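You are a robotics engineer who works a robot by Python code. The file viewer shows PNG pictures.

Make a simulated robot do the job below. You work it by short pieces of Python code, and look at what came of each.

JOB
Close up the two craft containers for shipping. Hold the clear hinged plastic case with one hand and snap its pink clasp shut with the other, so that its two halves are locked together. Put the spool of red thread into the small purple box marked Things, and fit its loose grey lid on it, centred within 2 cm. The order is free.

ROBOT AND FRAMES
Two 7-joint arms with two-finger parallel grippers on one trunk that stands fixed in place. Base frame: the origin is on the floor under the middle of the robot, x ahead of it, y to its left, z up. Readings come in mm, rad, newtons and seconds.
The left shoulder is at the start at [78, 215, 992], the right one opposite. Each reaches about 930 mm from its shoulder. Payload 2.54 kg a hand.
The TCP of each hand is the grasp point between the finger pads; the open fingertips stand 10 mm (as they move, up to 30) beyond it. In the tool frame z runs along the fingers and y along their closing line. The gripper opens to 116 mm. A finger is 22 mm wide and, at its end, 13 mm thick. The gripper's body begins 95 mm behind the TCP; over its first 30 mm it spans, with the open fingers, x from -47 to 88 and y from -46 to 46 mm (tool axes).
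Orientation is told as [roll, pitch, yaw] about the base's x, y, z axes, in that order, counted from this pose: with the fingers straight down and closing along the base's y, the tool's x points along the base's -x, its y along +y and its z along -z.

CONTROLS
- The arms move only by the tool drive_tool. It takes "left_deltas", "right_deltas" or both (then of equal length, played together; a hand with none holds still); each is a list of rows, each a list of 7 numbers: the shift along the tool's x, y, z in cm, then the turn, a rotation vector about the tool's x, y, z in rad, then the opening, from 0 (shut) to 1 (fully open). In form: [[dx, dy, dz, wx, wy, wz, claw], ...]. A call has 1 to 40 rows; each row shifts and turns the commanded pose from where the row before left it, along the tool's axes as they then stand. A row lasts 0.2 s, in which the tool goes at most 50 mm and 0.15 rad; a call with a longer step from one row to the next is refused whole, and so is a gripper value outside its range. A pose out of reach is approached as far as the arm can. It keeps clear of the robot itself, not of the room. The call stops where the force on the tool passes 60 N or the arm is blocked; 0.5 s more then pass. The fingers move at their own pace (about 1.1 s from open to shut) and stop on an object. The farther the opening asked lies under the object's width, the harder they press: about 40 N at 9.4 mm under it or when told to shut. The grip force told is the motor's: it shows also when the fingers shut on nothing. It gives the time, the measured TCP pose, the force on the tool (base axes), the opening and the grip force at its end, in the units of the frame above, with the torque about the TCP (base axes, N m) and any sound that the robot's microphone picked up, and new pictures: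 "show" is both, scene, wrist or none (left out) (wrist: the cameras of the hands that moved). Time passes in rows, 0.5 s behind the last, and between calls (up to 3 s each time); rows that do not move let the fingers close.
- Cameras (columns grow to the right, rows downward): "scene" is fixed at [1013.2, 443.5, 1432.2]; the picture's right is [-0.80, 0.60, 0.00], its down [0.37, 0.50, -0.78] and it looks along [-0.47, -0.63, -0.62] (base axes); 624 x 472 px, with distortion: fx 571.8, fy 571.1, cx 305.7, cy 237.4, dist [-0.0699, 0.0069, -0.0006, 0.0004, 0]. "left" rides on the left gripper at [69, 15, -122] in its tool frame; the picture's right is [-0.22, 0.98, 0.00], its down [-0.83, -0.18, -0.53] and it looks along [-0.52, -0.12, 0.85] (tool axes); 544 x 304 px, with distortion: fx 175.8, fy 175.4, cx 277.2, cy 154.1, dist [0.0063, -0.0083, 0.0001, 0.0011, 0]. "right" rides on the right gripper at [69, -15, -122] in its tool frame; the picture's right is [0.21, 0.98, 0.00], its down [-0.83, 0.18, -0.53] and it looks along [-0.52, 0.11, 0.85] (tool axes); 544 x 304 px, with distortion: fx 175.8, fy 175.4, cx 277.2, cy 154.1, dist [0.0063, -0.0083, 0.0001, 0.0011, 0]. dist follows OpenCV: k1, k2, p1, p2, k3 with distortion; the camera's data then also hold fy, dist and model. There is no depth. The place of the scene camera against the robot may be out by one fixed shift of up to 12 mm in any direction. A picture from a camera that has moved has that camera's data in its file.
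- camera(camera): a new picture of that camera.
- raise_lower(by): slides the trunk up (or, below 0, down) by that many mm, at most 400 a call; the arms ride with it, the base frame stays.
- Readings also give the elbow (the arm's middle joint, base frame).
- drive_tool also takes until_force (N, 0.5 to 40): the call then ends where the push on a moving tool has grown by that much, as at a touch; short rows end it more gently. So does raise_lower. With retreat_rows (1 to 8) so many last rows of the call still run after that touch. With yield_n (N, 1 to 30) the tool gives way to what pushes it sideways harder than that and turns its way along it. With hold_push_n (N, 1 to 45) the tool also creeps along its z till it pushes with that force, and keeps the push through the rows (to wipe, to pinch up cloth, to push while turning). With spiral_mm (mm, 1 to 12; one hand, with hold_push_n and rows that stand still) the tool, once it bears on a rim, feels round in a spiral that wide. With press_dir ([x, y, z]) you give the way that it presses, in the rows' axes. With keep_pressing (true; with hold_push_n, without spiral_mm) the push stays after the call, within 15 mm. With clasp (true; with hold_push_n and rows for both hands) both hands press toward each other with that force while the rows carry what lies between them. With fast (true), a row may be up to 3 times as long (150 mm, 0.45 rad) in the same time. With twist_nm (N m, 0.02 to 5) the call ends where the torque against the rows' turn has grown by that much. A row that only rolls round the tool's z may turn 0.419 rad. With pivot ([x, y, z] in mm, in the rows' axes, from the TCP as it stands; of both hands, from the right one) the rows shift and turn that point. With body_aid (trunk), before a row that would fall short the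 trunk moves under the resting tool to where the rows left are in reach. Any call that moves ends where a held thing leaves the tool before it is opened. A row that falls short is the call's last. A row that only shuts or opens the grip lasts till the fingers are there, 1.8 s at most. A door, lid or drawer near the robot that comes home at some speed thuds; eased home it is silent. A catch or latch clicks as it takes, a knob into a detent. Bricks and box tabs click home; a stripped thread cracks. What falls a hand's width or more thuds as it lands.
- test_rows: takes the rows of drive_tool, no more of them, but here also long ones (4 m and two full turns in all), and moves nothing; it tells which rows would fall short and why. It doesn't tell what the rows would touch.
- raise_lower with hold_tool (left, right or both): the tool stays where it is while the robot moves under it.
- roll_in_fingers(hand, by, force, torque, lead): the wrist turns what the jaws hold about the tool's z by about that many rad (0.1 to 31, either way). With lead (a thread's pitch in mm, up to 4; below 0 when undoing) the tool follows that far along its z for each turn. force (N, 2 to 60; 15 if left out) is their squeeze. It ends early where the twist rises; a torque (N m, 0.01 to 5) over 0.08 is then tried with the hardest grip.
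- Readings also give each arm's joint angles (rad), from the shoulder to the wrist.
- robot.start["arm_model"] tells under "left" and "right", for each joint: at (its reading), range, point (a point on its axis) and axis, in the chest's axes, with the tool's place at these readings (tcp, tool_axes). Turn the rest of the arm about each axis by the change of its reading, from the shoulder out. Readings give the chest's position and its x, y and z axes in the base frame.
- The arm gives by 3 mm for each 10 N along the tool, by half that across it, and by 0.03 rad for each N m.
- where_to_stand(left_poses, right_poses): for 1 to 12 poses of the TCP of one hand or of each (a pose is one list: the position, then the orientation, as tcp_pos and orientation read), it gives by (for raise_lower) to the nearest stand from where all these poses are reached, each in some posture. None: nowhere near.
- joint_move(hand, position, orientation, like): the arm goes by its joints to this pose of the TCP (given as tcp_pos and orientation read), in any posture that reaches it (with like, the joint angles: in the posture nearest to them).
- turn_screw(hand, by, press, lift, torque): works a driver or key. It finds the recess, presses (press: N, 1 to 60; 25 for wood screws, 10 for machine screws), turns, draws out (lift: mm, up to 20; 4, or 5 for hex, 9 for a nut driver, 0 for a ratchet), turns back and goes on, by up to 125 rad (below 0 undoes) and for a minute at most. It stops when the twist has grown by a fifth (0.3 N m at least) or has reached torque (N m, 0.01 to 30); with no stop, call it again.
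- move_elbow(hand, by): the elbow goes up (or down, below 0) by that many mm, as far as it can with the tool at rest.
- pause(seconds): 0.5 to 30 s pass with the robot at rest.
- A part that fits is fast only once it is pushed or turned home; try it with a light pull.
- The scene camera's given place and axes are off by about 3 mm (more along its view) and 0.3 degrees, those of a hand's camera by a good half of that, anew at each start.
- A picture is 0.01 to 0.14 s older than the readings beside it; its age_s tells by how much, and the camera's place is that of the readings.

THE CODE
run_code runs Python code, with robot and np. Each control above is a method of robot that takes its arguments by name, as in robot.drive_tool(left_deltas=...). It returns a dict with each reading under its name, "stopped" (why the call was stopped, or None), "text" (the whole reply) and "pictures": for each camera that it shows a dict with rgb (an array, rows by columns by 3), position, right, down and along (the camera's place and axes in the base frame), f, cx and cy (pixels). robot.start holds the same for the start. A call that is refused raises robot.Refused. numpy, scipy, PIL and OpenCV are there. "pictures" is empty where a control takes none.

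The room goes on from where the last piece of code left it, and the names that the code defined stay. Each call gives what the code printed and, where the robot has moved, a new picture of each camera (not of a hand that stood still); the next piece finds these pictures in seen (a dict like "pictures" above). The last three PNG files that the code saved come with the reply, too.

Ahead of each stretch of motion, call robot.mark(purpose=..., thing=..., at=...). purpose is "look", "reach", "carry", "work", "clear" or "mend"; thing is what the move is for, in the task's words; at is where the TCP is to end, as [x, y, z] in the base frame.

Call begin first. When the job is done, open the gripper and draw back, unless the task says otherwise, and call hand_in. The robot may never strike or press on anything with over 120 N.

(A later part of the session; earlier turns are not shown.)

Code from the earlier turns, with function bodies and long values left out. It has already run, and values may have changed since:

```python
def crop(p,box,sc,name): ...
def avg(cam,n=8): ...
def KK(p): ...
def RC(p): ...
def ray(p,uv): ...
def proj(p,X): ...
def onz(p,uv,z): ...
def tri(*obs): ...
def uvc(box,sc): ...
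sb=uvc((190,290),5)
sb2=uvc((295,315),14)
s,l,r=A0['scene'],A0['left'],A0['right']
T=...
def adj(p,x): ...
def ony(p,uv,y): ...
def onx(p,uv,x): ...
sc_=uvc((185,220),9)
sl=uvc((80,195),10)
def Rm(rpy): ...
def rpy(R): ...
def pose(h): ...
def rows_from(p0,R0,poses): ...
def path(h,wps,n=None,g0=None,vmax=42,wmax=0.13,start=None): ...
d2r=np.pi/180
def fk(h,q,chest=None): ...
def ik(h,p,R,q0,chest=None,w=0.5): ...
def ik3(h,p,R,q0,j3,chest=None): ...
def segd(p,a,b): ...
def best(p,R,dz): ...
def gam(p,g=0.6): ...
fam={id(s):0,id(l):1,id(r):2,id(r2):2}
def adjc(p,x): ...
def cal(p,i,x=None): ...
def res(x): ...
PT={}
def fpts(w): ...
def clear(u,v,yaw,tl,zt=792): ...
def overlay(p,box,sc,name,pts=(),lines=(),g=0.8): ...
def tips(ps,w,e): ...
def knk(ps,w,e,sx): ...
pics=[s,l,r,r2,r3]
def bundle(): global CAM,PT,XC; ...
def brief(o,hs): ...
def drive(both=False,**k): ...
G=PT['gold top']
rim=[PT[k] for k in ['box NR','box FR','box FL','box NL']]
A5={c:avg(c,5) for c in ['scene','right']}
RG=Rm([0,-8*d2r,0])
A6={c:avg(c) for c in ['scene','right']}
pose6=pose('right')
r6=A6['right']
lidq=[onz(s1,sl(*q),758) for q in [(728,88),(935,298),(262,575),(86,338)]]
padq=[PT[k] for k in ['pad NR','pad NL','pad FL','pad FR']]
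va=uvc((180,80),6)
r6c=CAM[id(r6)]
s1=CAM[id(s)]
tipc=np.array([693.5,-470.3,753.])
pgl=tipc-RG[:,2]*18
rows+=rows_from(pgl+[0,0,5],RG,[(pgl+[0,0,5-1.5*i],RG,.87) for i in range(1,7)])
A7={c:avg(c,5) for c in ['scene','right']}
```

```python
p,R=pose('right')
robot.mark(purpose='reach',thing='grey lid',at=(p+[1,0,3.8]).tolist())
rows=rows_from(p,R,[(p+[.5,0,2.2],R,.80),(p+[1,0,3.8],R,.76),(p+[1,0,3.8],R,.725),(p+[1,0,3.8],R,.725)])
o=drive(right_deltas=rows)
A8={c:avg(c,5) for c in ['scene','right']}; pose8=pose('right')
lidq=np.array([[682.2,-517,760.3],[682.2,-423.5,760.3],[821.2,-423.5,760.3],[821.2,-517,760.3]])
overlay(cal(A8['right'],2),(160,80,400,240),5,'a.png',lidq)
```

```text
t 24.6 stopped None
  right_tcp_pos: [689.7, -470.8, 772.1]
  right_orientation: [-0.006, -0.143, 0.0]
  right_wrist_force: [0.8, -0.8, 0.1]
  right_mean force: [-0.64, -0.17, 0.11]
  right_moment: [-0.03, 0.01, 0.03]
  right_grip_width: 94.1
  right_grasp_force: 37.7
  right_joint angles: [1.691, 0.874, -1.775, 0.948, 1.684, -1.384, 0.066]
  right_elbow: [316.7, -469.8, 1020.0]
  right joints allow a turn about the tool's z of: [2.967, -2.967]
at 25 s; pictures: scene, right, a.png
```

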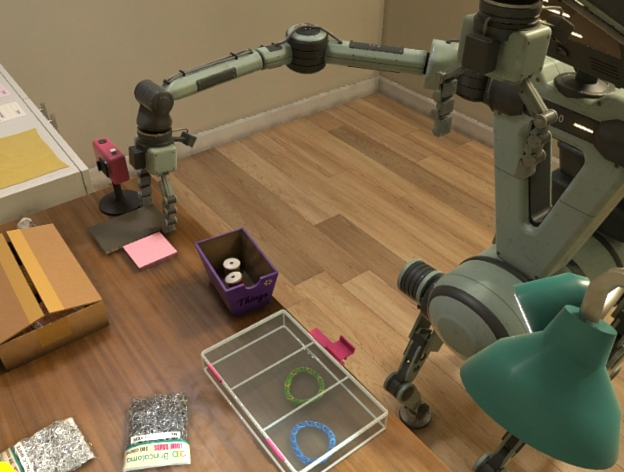

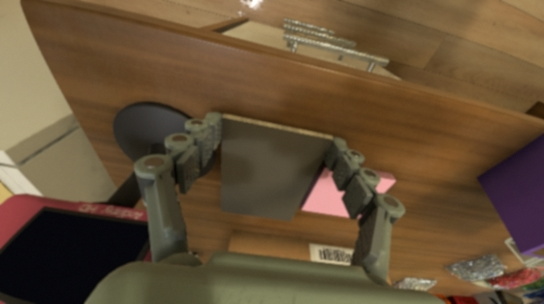

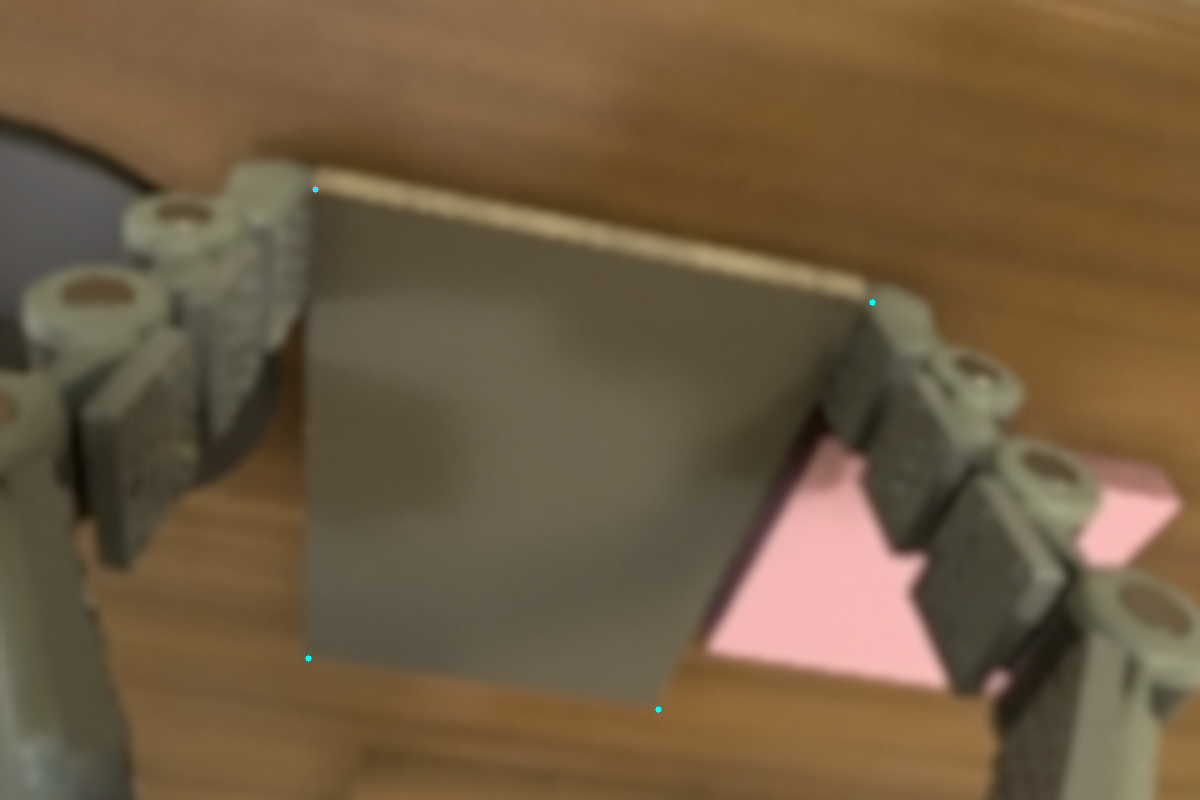

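```python
p,R=pose('right')
LC=lidq.mean(0); lid_t=(lidq-p)@R; lc_t=R.T@(LC-p)
RBx=Rm([0,-8*d2r,82.4*d2r])
BC=np.mean([PT[k] for k in ['box NR','box FR','box FL','box NL']],0); rim=[PT[k] for k in ['box NR','box FR','box FL','box NL']]
pb=BC+[0,0,5]-RBx@lc_t; print(BC,pb)
robot.mark(purpose='carry',thing='grey lid',at=pb.tolist())
o=drive(right_deltas=path('right',[(p+[0,0,15],RG,.725),(p+[-2,8,32],RG,.725)],n=4))
A9={c:avg(c,5) for c in ['scene','right']}; pose9=pose('right')
overlay(cal(A9['right'],2),(160,80,400,240),5,'a.png',lid_t@pose9[1].T+pose9[0])
overlay(cal(A9['scene'],0),(70,150,190,275),7,'b.png',lid_t@pose9[1].T+pose9[0])
```

```text
[ 672.73 -195.97  826.62] [ 665.2  -257.47  843.62]
t 25.8 stopped None
  right_tcp_pos: [688.7, -462.1, 805.5]
  right_orientation: [0.002, -0.134, 0.0]
  right_wrist_force: [0.5, -0.4, -0.8]
  right_moment: [0.01, 0.04, -0.01]
  right_grip_width: 94.1
  right_grasp_force: 37.5
  right_joint angles: [1.738, 0.869, -1.752, 0.96, 1.679, -1.456, 0.082]
  right_elbow: [317.5, -470.2, 1028.2]
  right joints allow a turn about the tool's z of: [2.967, -2.967]
at 26 s; pictures: scene, right, a.png, b.png
```

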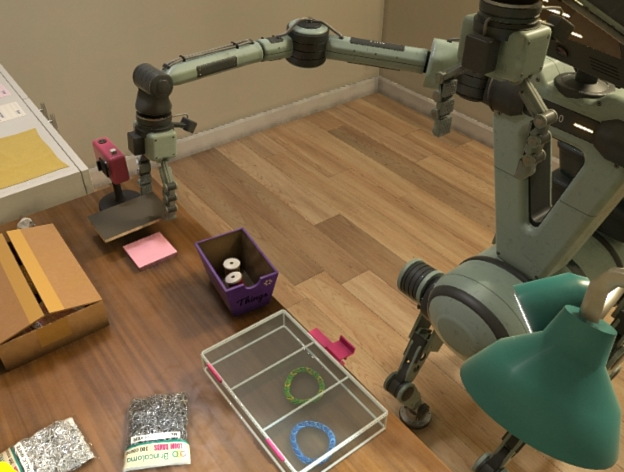

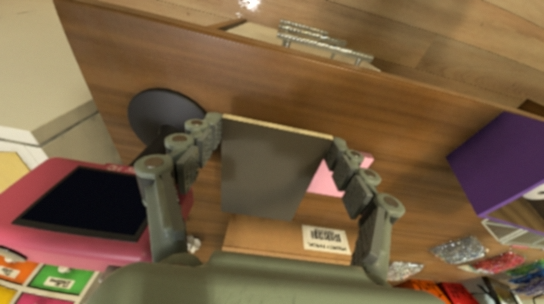

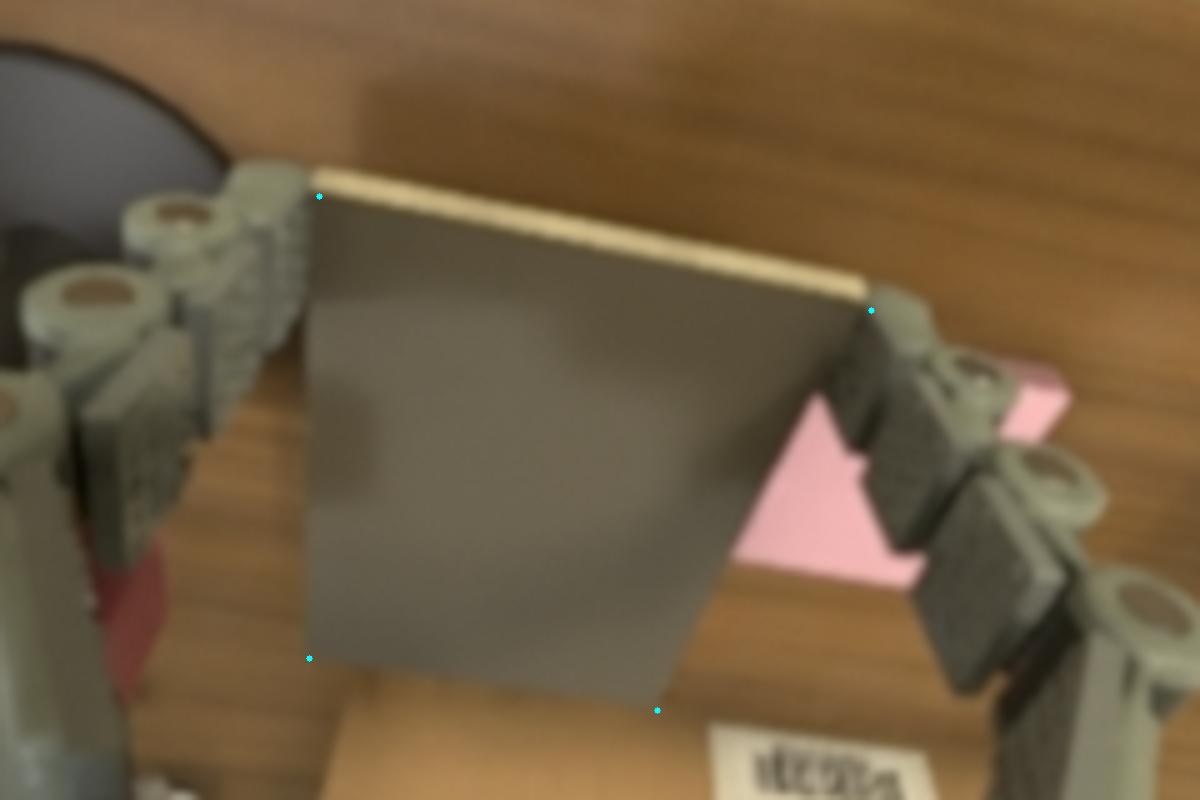

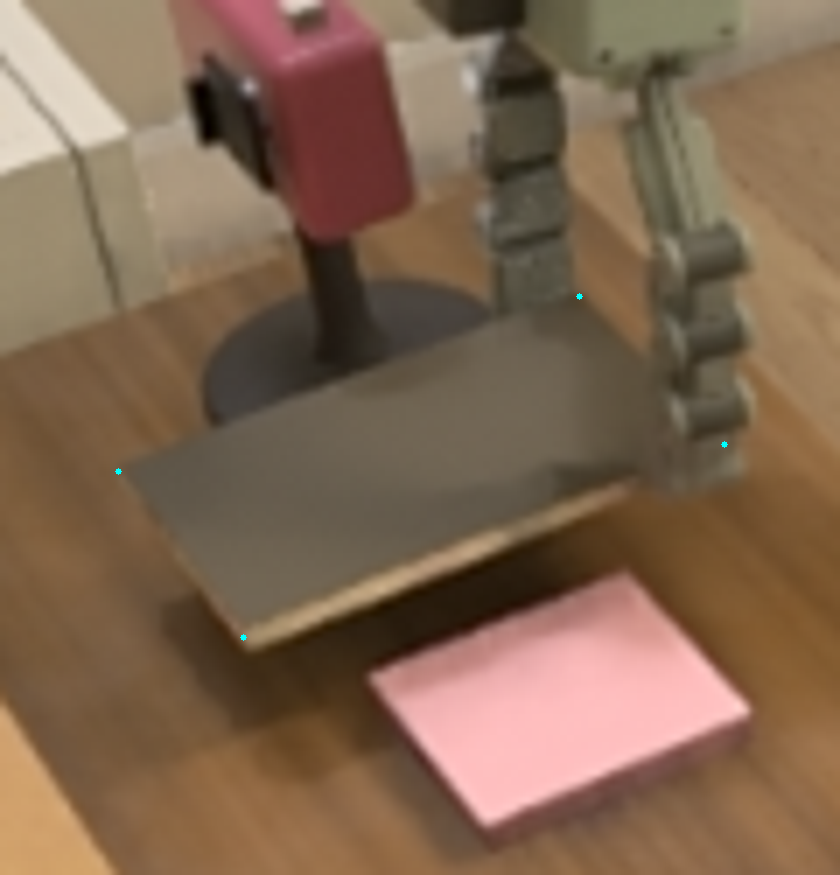

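```python
rows=path('right',[(np.array([681,-425,860.]),Rm([0,-8*d2r,14*d2r]),.725),(np.array([669,-325,880.]),Rm([0,-8*d2r,58*d2r]),.725),(pb+[0,-4,28],RBx,.725),(pb+[0,0,13],RBx,.725)],vmax=30)
t=robot.test_rows(right_deltas=rows)['text']; print(t,len(rows))
if 'short' not in t:
    o=drive(right_deltas=rows)
    A10={c:avg(c) for c in ['scene','right','left']}; pose10=pose('right')
    lq=lid_t@pose10[1].T+pose10[0]; print(lq,lq.mean(0))
    overlay(cal(A10['right'],2),(160,60,400,240),5,'a.png',lq,[rim])
    overlay(cal(A10['scene'],0),(175,200,295,325),8,'b.png',lq,[rim])
    overlay(cal(A10['left'],1),(150,130,240,210),10,'c.png',lq,[rim])
```

```text
every row is in reach 15
t 29.2 stopped None
  right_tcp_pos: [665.9, -256.0, 856.7]
  right_orientation: [-0.007, -0.142, 1.436]
  right_wrist_force: [0.3, 0.6, -0.3]
  right_moment: [-0.07, -0.02, 0.03]
  right_grip_width: 94.1
  right_grasp_force: 37.6
  right_joint angles: [1.777, 0.712, -1.644, 1.192, 1.806, -1.597, -0.944]
  right_elbow: [351.0, -427.9, 1047.1]
  right joints allow a turn about the tool's z of: [4.014, -1.92]
[[ 710.68 -269.66  844.95]
 [ 618.03 -257.08  844.86]
 [ 636.73 -119.35  844.72]
 [ 729.38 -131.92  844.81]] [ 673.71 -194.5   844.84]
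at 29 s; pictures: scene, right, a.png, b.png, c.png
```

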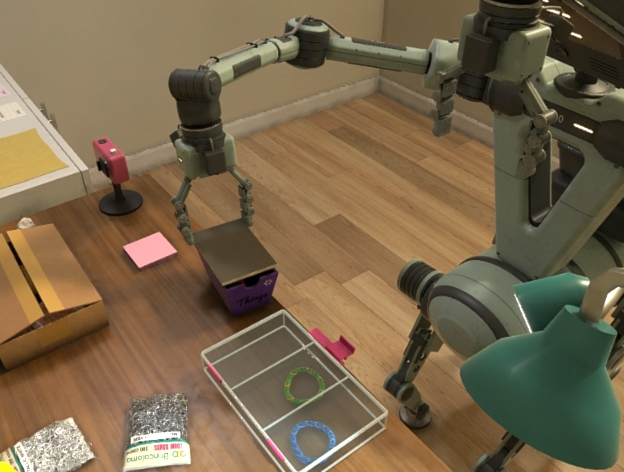

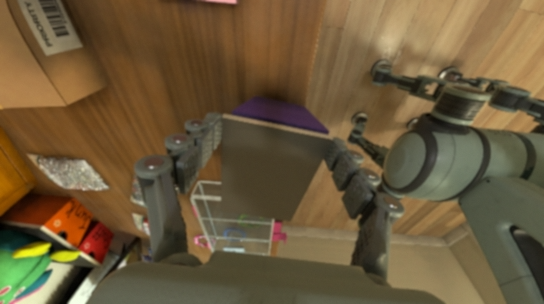

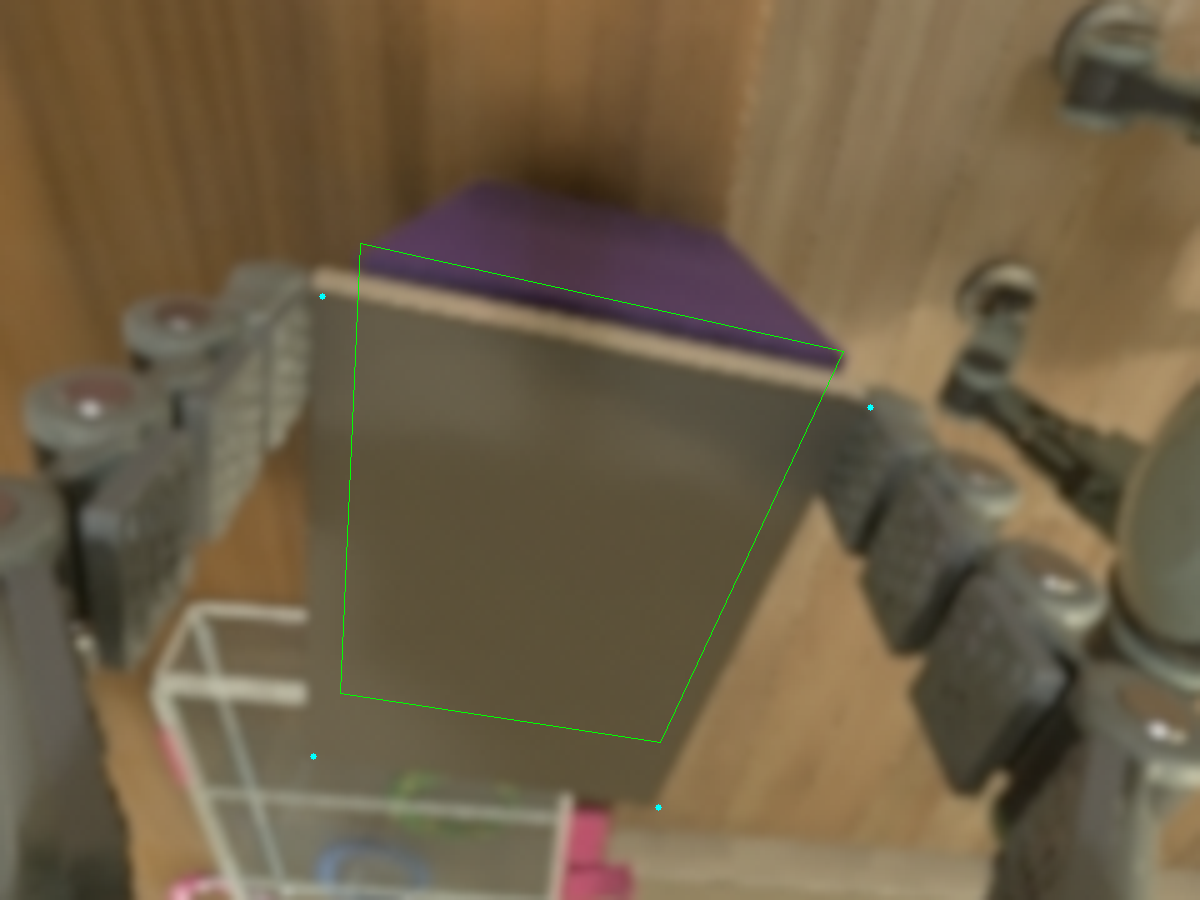

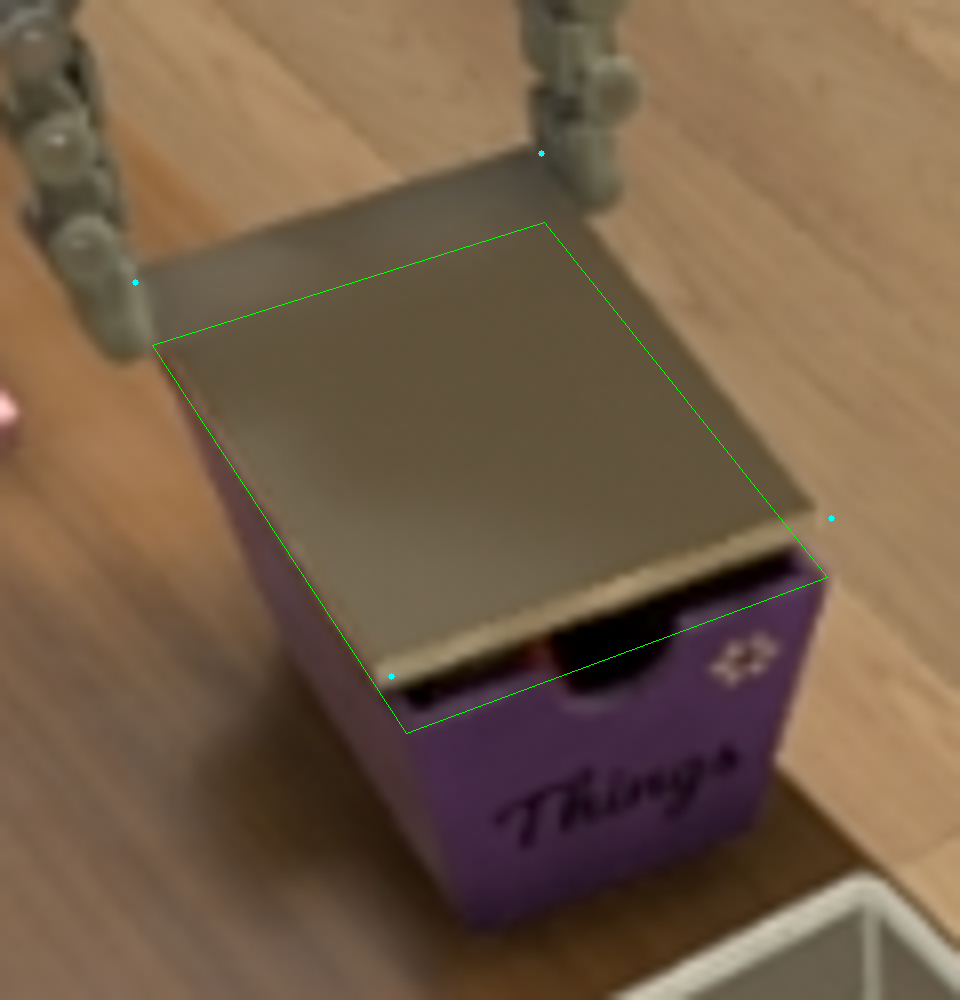

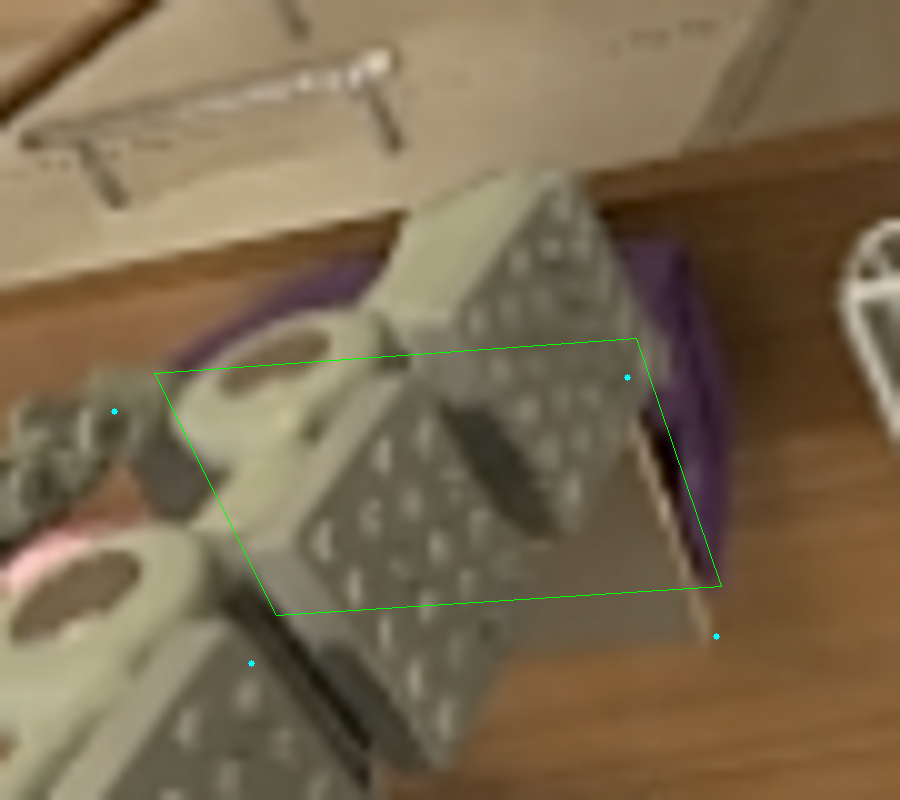

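```python
wa=uvc((160,60),5); wb=uvc((175,200),8); rc=cal(A10['right'],2); sc=cal(A10['scene'],0)
obs=[((128,274),(317,290)),((537,143),(868,400)),((818,508),(655,803)),((375,668),(308,757))]
Q=[]
for a,b in obs:
    X,e=tri((sc,wb(*a)),(rc,wa(*b))); Q.append(X); print(X,e,onz(sc,wb(*a),844.8),onz(rc,wa(*b),844.8))
print(np.mean(Q,0),BC)
print('rim by scene',np.mean([onz(sc,sc_(*q),826.6) for q in [(86,209),(370,645),(839,470),(522,64)]],0))
```

```text
[ 711.1  -271.37  846.25] [0.1 0.1] [ 710.45 -273.21  844.8 ] [ 711.51 -270.5   844.8 ]
[ 618.48 -258.99  846.08] [0.71 0.71] [ 616.78 -260.83  844.8 ] [ 618.73 -258.43  844.8 ]
[ 637.9  -122.51  845.61] [0.23 0.23] [ 637.11 -123.38  844.8 ] [ 637.92 -121.28  844.8 ]
[ 730.61 -134.1   846.27] [0.72 0.72] [ 730.63 -135.73  844.8 ] [ 730.7  -131.24  844.8 ]
[ 674.52 -196.74  846.05] [ 672.73 -195.97  826.62]
rim by scene [ 672.23 -196.12  826.6 ]
at 29 s; pictures: none, as the robot has not moved
```

```python
p,R=pose('right'); d=np.array([-1.7,0.8,0])
robot.mark(purpose='carry',thing='grey lid',at=(p+d+[0,0,-14]).tolist())
rows=rows_from(p,R,[(p+d*min(1,i/2)+[0,0,-1.8*i],R,.725) for i in range(1,11)])
o=drive(right_deltas=rows,until_force=4)
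A11={c:avg(c) for c in ['scene','right']}; pose11=pose('right')
top=[q+[0,0,5] for q in rim]
overlay(cal(A11['right'],2),(160,60,400,240),5,'a.png',top)
overlay(cal(A11['scene'],0),(175,200,295,325),8,'b.png',top)
```

```text
t 31.6 stopped stopped in row 10 (right hand): the force on the tool changed by as much as was asked; the commanded pose now lies on the row's line, as far along as the tool got
  right_tcp_pos: [664.3, -256.7, 843.6]
  right_orientation: [-0.007, -0.143, 1.435]
  right_wrist_force: [0.2, 0.2, 1.4]
  right_moment: [0.0, 0.07, 0.02]
  right_grip_width: 94.1
  right_grasp_force: 37.7
  right_joint angles: [1.756, 0.721, -1.641, 1.21, 1.794, -1.578, -0.937]
  right_elbow: [349.3, -431.1, 1042.1]
  right joints allow a turn about the tool's z of: [4.014, -1.92]
  stopped in row 10 (right hand): the force on the tool changed by as much as was asked; the commanded pose now lies on the row's line, as far along as the tool got
at 32 s; pictures: scene, right, a.png, b.png
```

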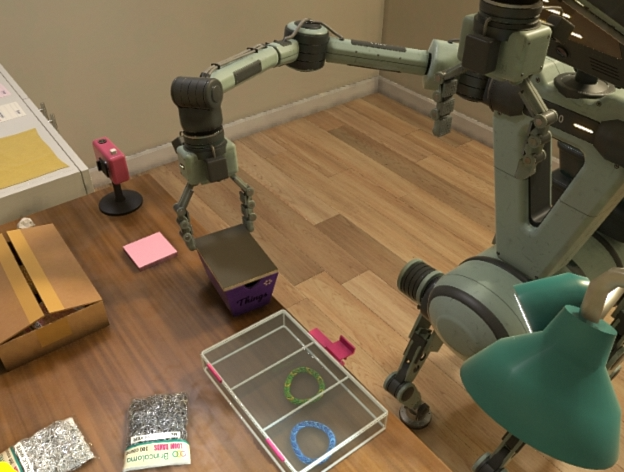

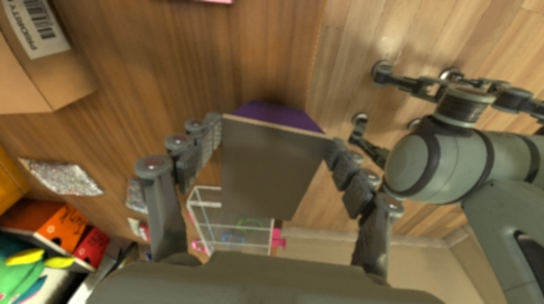

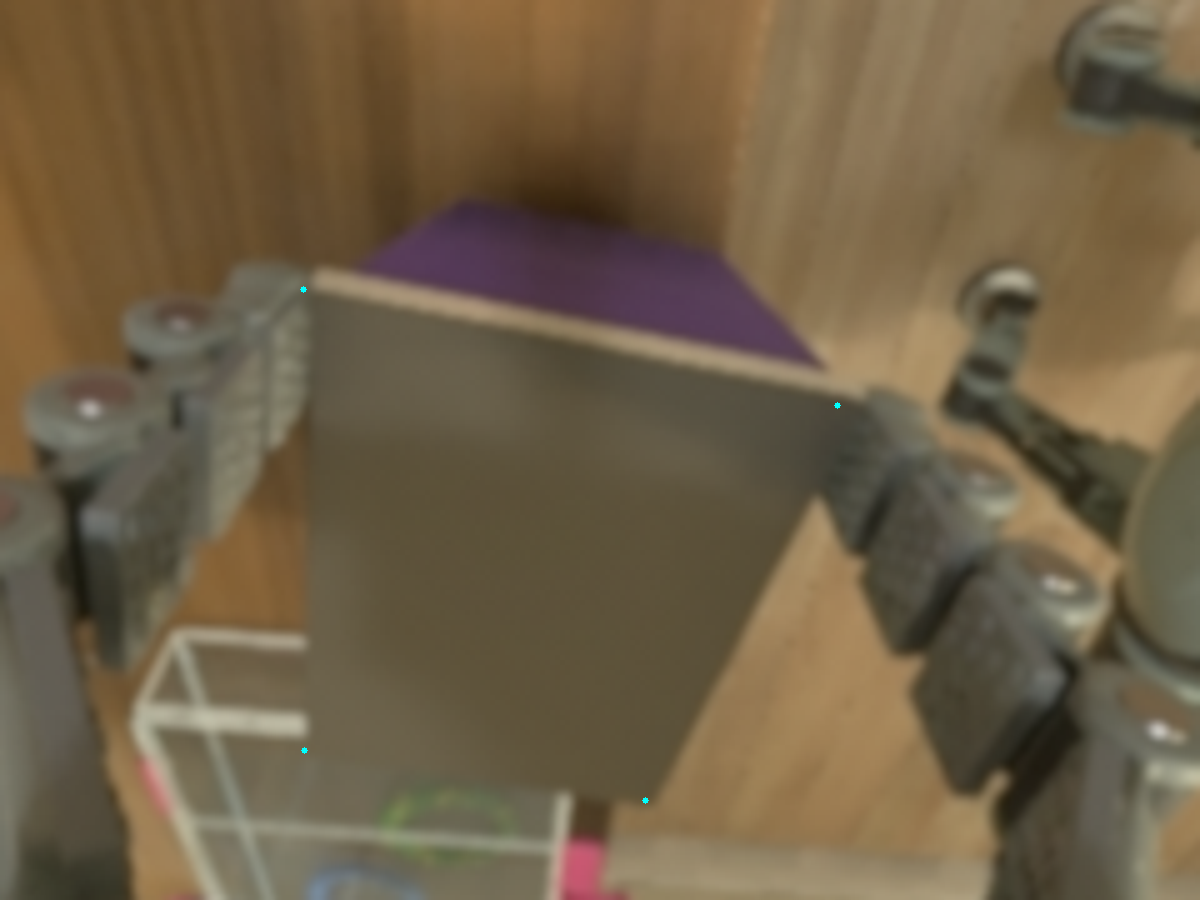

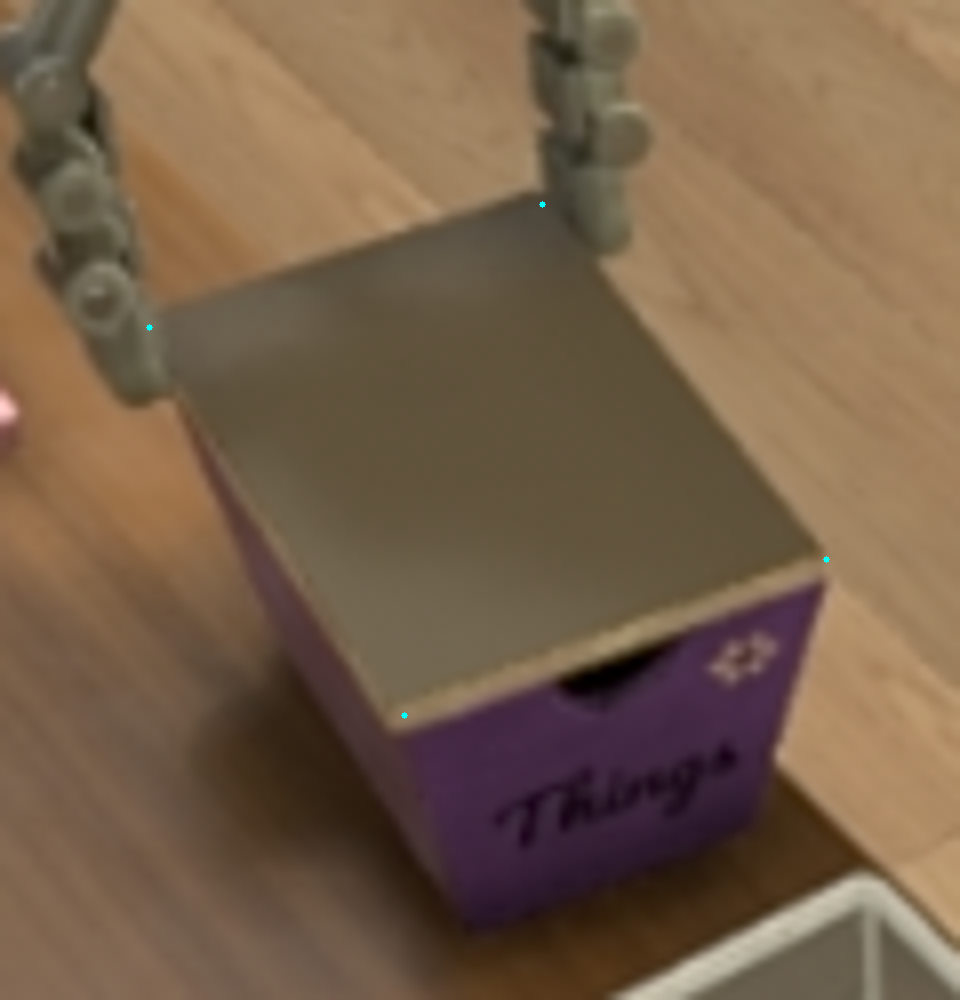

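```python
p,R=pose('right')
up=p+[0,-2,45]
robot.mark(purpose='clear',thing='grey lid',at=up.tolist())
o=drive(right_deltas=[[0,0,0,0,0,0,0.92]]+path('right',[(up,R,.92)],g0=.92,n=3))
RH=Rm([0,-25*d2r,42*d2r]); RL=Rm([0,-40*d2r,0])
hold_tip=np.array([722,-22,795.5]); phold=hold_tip-RH[:,2]*29
pR=phold+[0,0,18]
pL=np.array([625,39,800.])-RL[:,2]*29+[-12,0,35]
rr=path('right',[(np.array([678,-170,905.]),Rm([0,-14*d2r,66*d2r]),0.7),(np.array([706,-50,880.]),Rm([0,-23*d2r,46*d2r]),0.5),(pR,RH,0.5)],n=13)
rl=path('left',[(pL,RL,0)],n=13)
t=robot.test_rows(left_deltas=rl,right_deltas=rr)['text']; print(t)
if 'short' not in t:
    robot.mark(purpose='reach',thing='clear hinged plastic case',at=phold.tolist())
    o=drive(left_deltas=rl,right_deltas=rr)
    A12={c:avg(c) for c in ['scene','right','left']}
    crop(gam(A12['left'],.8),(190,50,370,170),7,'a.png')
    crop(gam(A12['right'],.8),(344,0,544,160),6,'b.png')
    crop(gam(A12['scene'],.8),(180,200,400,400),5,'c.png')
```

```text
t 33.5 stopped None
  right_tcp_pos: [663.7, -258.4, 888.6]
  right_orientation: [-0.005, -0.143, 1.436]
  right_wrist_force: [-0.5, -0.2, -0.3]
  right_moment: [-0.01, -0.01, -0.02]
  right_grip_width: 106.7
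  right_grasp_force: 0.1
  right_joint angles: [1.81, 0.698, -1.604, 1.161, 1.806, -1.665, -0.949]
  right_elbow: [353.6, -426.2, 1057.7]
  right joints allow a turn about the tool's z of: [4.014, -1.92]
every row is in reach
t 36.5 stopped None
  left_tcp_pos: [594.5, 37.6, 857.2]
  left_orientation: [0.001, -0.693, 0.0]
  left_wrist_force: [0.1, -0.2, -0.4]
  left_moment: [0.04, 0.02, 0.02]
  left_grip_width: 0.1
  left_grasp_force: 32.4
  left_joint angles: [1.99, 0.483, -1.894, 1.988, -1.993, 1.278, -1.532]
  left_elbow: [371.9, 362.1, 1114.7]
  right_tcp_pos: [713.5, -30.8, 839.4]
  right_orientation: [-0.001, -0.437, 0.731]
  right_wrist_force: [-0.6, -0.2, 0.5]
  right_moment: [0.04, 0.04, 0.03]
  right_grip_width: 58.4
  right_grasp_force: 0.0
  right_joint angles: [1.731, 0.422, -1.663, 1.283, 1.662, -1.154, 0.134]
  right_elbow: [400.5, -339.4, 1042.5]
  left joints allow a turn about the tool's z of: [1.571, -5.236]
  right joints allow a turn about the tool's z of: [2.793, -3.142]
at 36 s; pictures: scene, right, left, a.png, b.png, c.png
```

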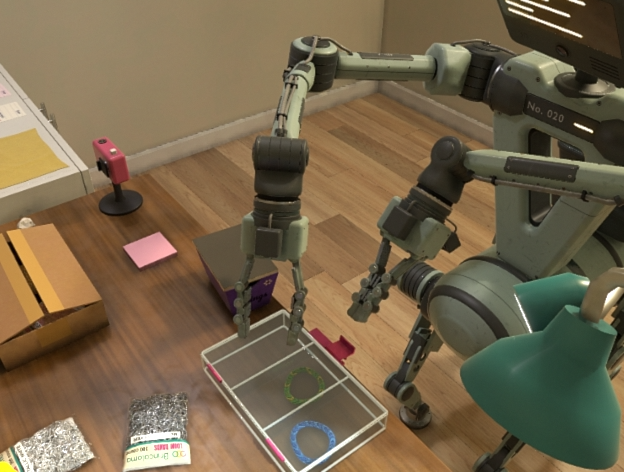

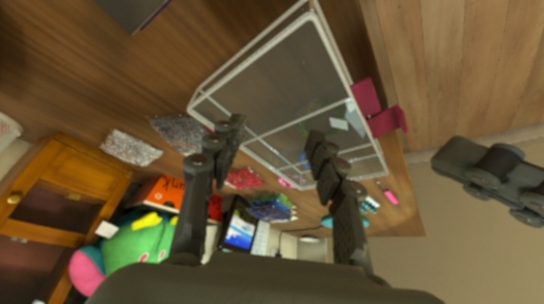

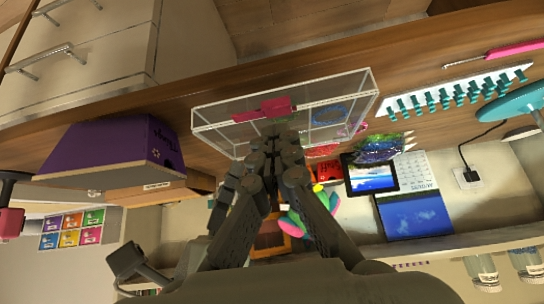

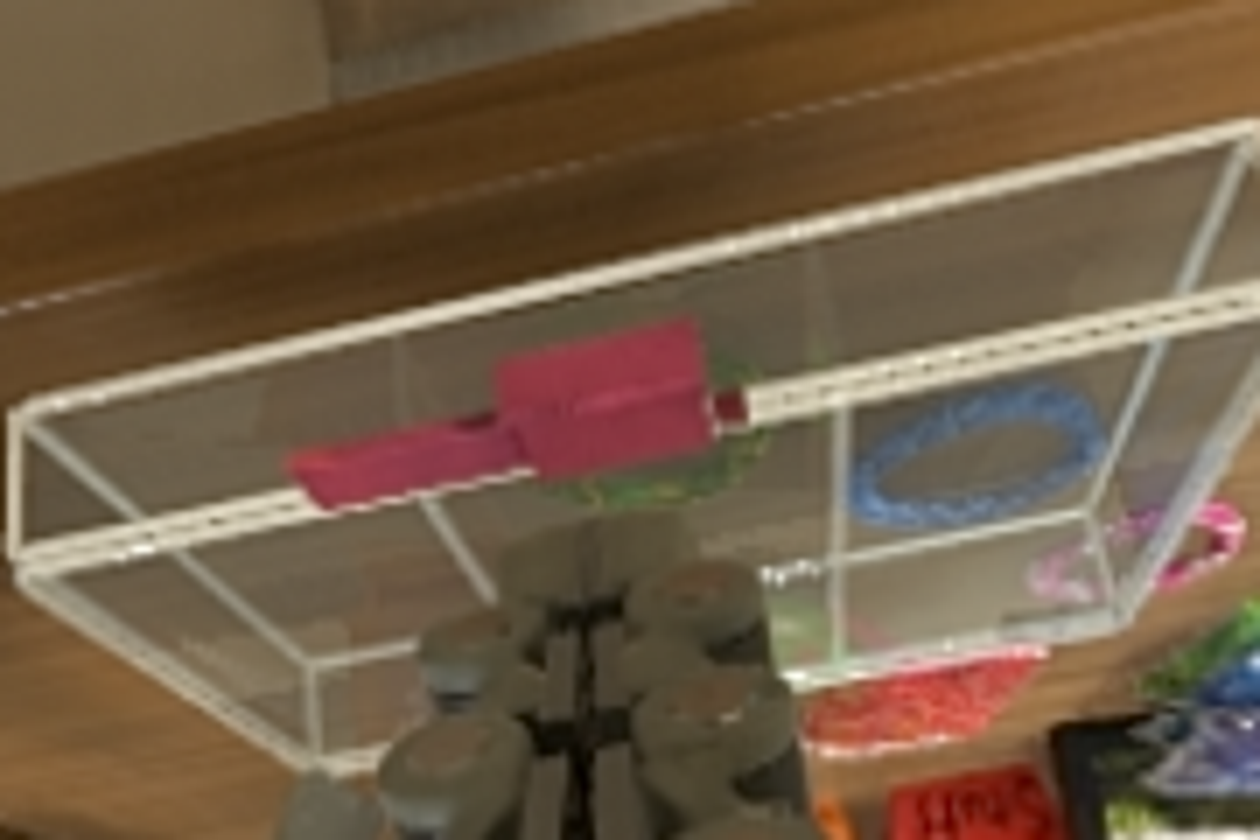

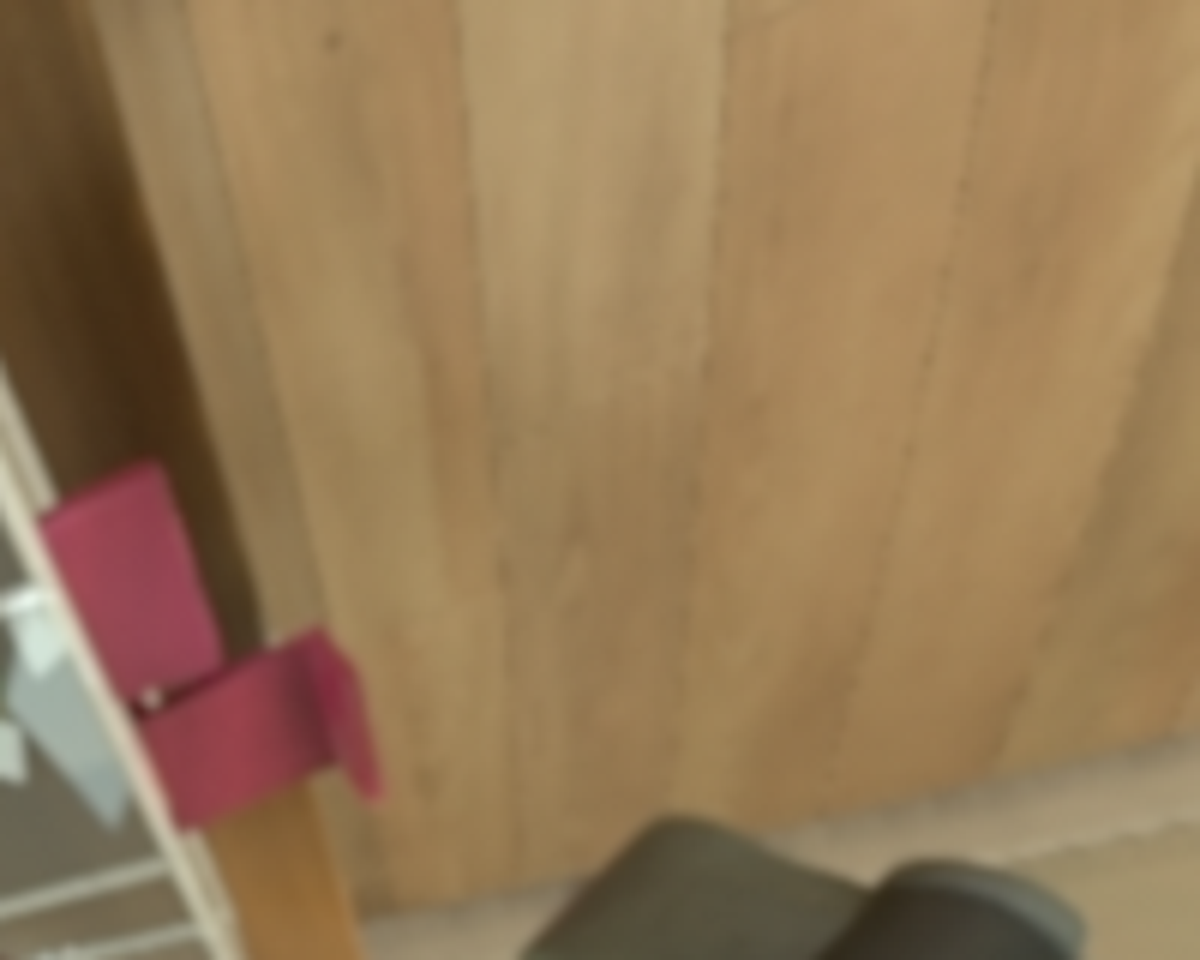

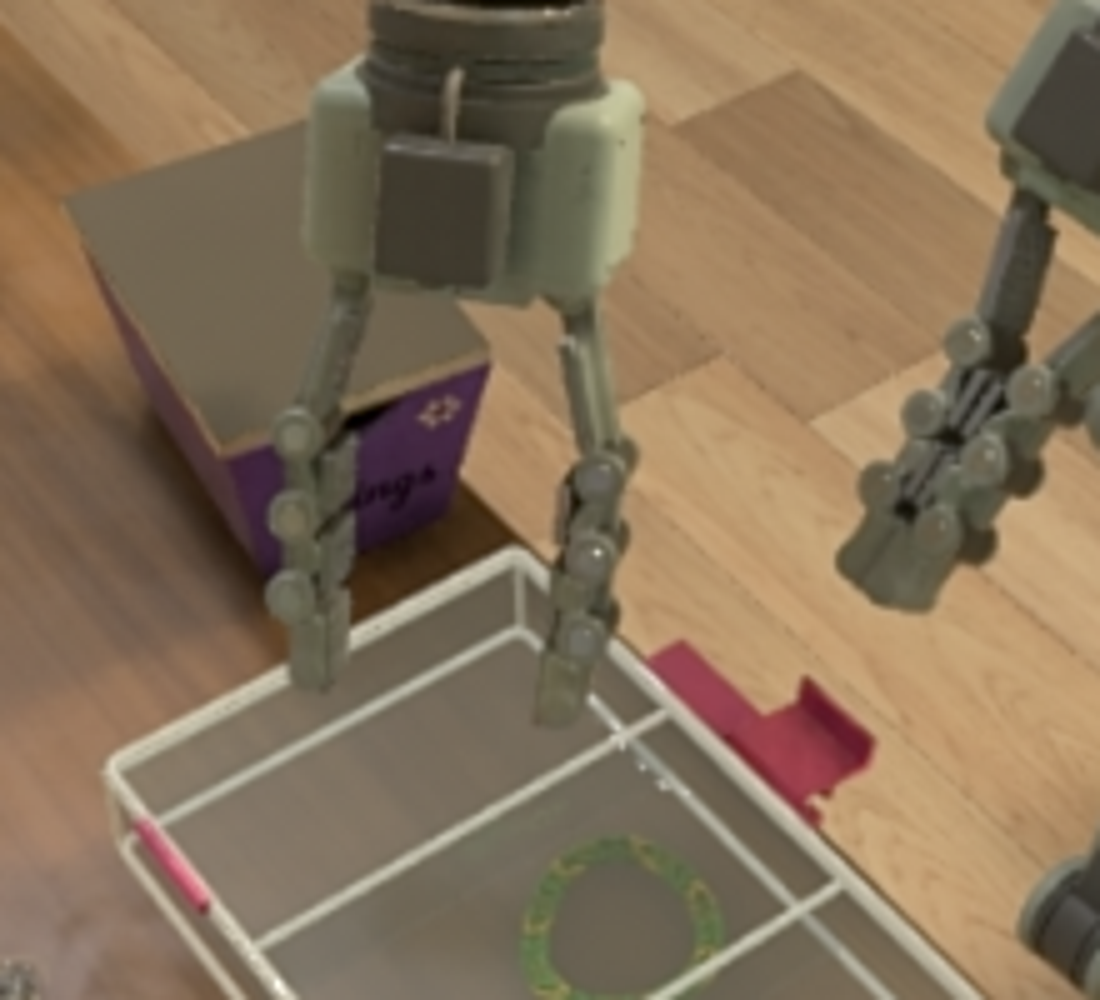

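```python
lC=cal(A12['left'],1); rC=cal(A12['right'],2); sC=cal(A12['scene'],0)
xa=uvc((190,50),7); xb=uvc((344,0),6)
for n,v in {
'lip tip R':[(sC,sb2(648,281)),(rC,xb(356,668)),(lC,xa(500,425))],
'lip tip L':[(sC,sb2(845,465)),(rC,xb(383,803)),(lC,xa(706,383))],
'plate end top R':[(sC,sb2(622,350)),(rC,xb(305,640))],
'plate end top L':[(sC,sb2(812,540)),(rC,xb(338,765))],
'plate end bottom R':[(rC,xb(322,627)),(lC,xa(495,360))],
'plate root R':[(sC,sb2(435,440)),(rC,xb(140,722)),(lC,xa(535,480))],
'plate root L':[(sC,sb2(632,635)),(rC,xb(185,830)),(lC,xa(711,445))],
'tab out R':[(sC,sb2(300,178)),(rC,xb(158,462)),(lC,xa(283,468))],
'tab in R':[(sC,sb2(200,238)),(rC,xb(42,522)),(lC,xa(325,510))],
'case top NR':[(sC,sb(465,102)),(lC,xa(16,572))],
'case bot NR':[(sC,sb(472,180)),(lC,xa(16,413))],
'ear L':[(sC,sb2(690,680)),(lC,xa(745,405))],
}.items(): print(n,*tri(*v))
crop(np.clip(gam(A12['left'],.6),0,255),(225,85,310,130),14,'a.png')
crop(np.clip(gam(A12['right'],.7),0,255),(340,70,420,145),12,'b.png')
crop(np.clip(gam(A5['right'],.7),0,255),(380,165,445,210),16,'c.png')
```

```text
lip tip R [625.88  22.85 800.61] [0.73 0.13 0.73]
lip tip L [626.22  55.04 801.17] [0.69 0.46 0.86]
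plate end top R [629.68  23.69 791.94] [0.56 0.56]
plate end top L [629.95  55.49 791.62] [0.17 0.17]
plate end bottom R [627.08  23.24 789.42] [1.13 1.13]
plate root R [653.75  23.14 795.39] [0.79 1.04 1.13]
plate root L [654.14  54.84 795.14] [1.1  0.82 1.4 ]
tab out R [640.18 -17.68 791.01] [0.57 0.69 0.96]
tab in R [654.84 -16.62 791.57] [0.34 0.31 0.48]
case top NR [658.48 -80.21 788.44] [0.34 0.34]
case bot NR [657.55 -79.86 753.11] [0.9 0.9]
ear L [650.97  60.77 790.39] [0.47 0.47]
at 36 s; pictures: a.png, b.png, c.png
```

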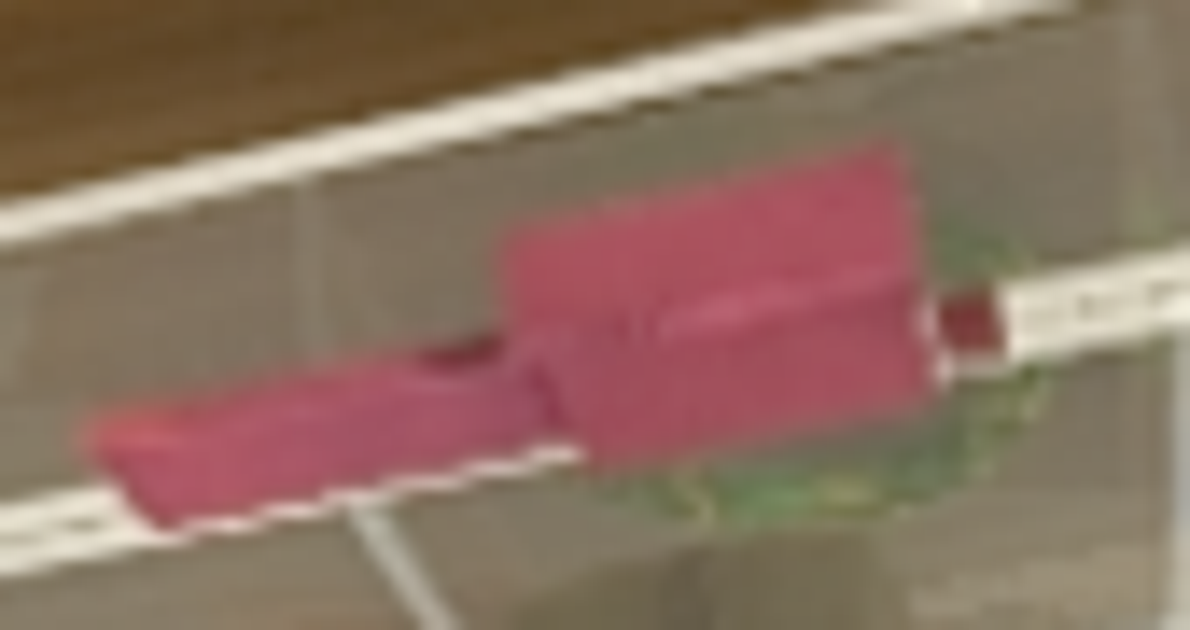

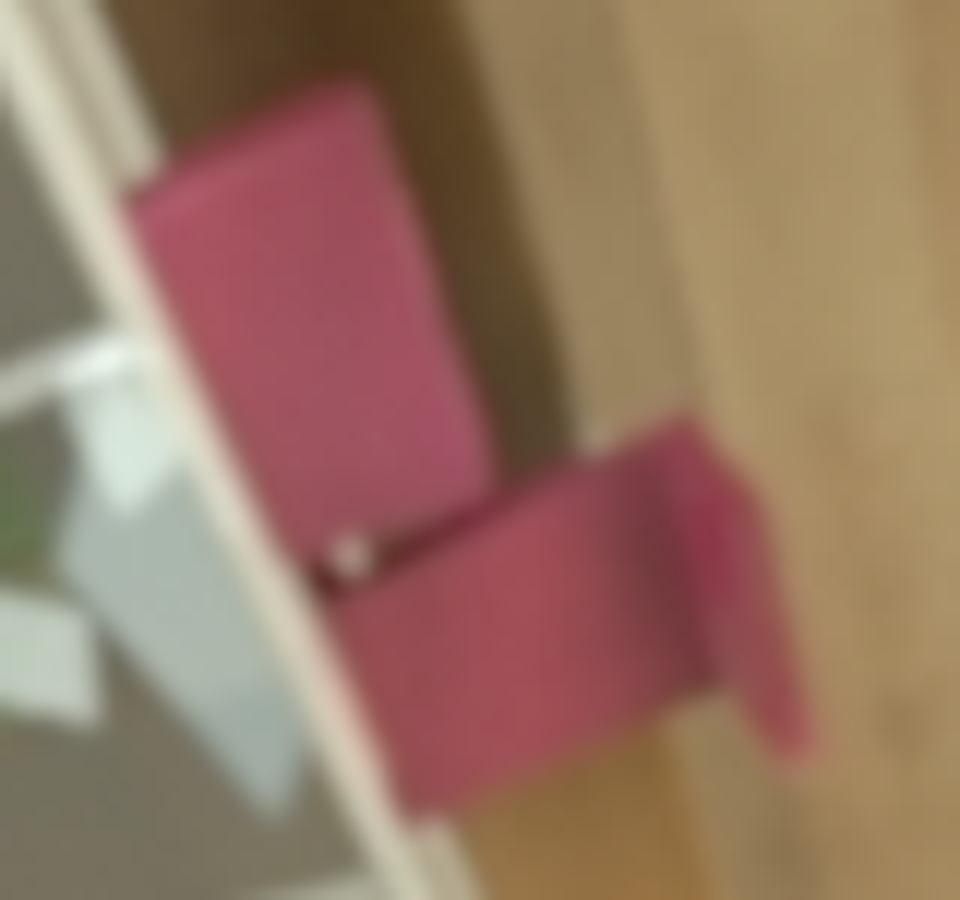

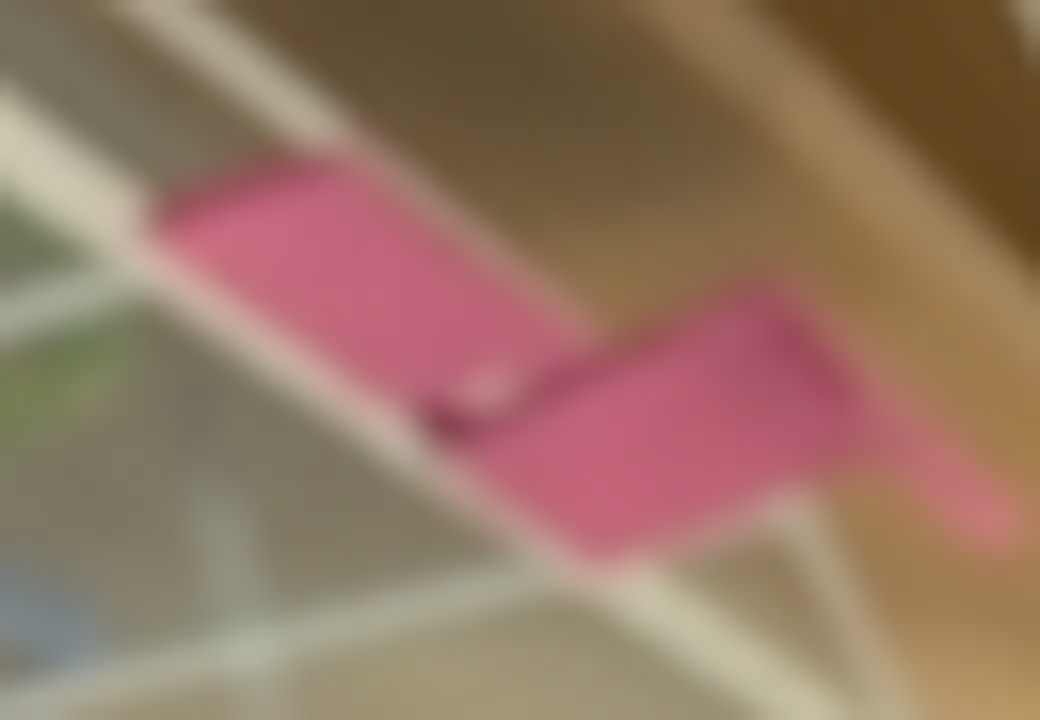

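```python
print('pin',ony(rC,uvc((340,70),12)(350,555),21),ony(cal(A5['right'],2),uvc((380,165),16)(490,388),21))
pl=pose('left')
overlay(rC,(340,70,520,230),6,'a.png',knk(pl,0,29,-1),tips(pl,0,28))
overlay(sC,(300,255,410,375),8,'b.png',knk(pl,0,29,-1),tips(pl,0,28))
```

```text
pin [651.03  21.   794.6 ] [647.4   21.   792.49]
at 36 s; pictures: a.png, b.png
```

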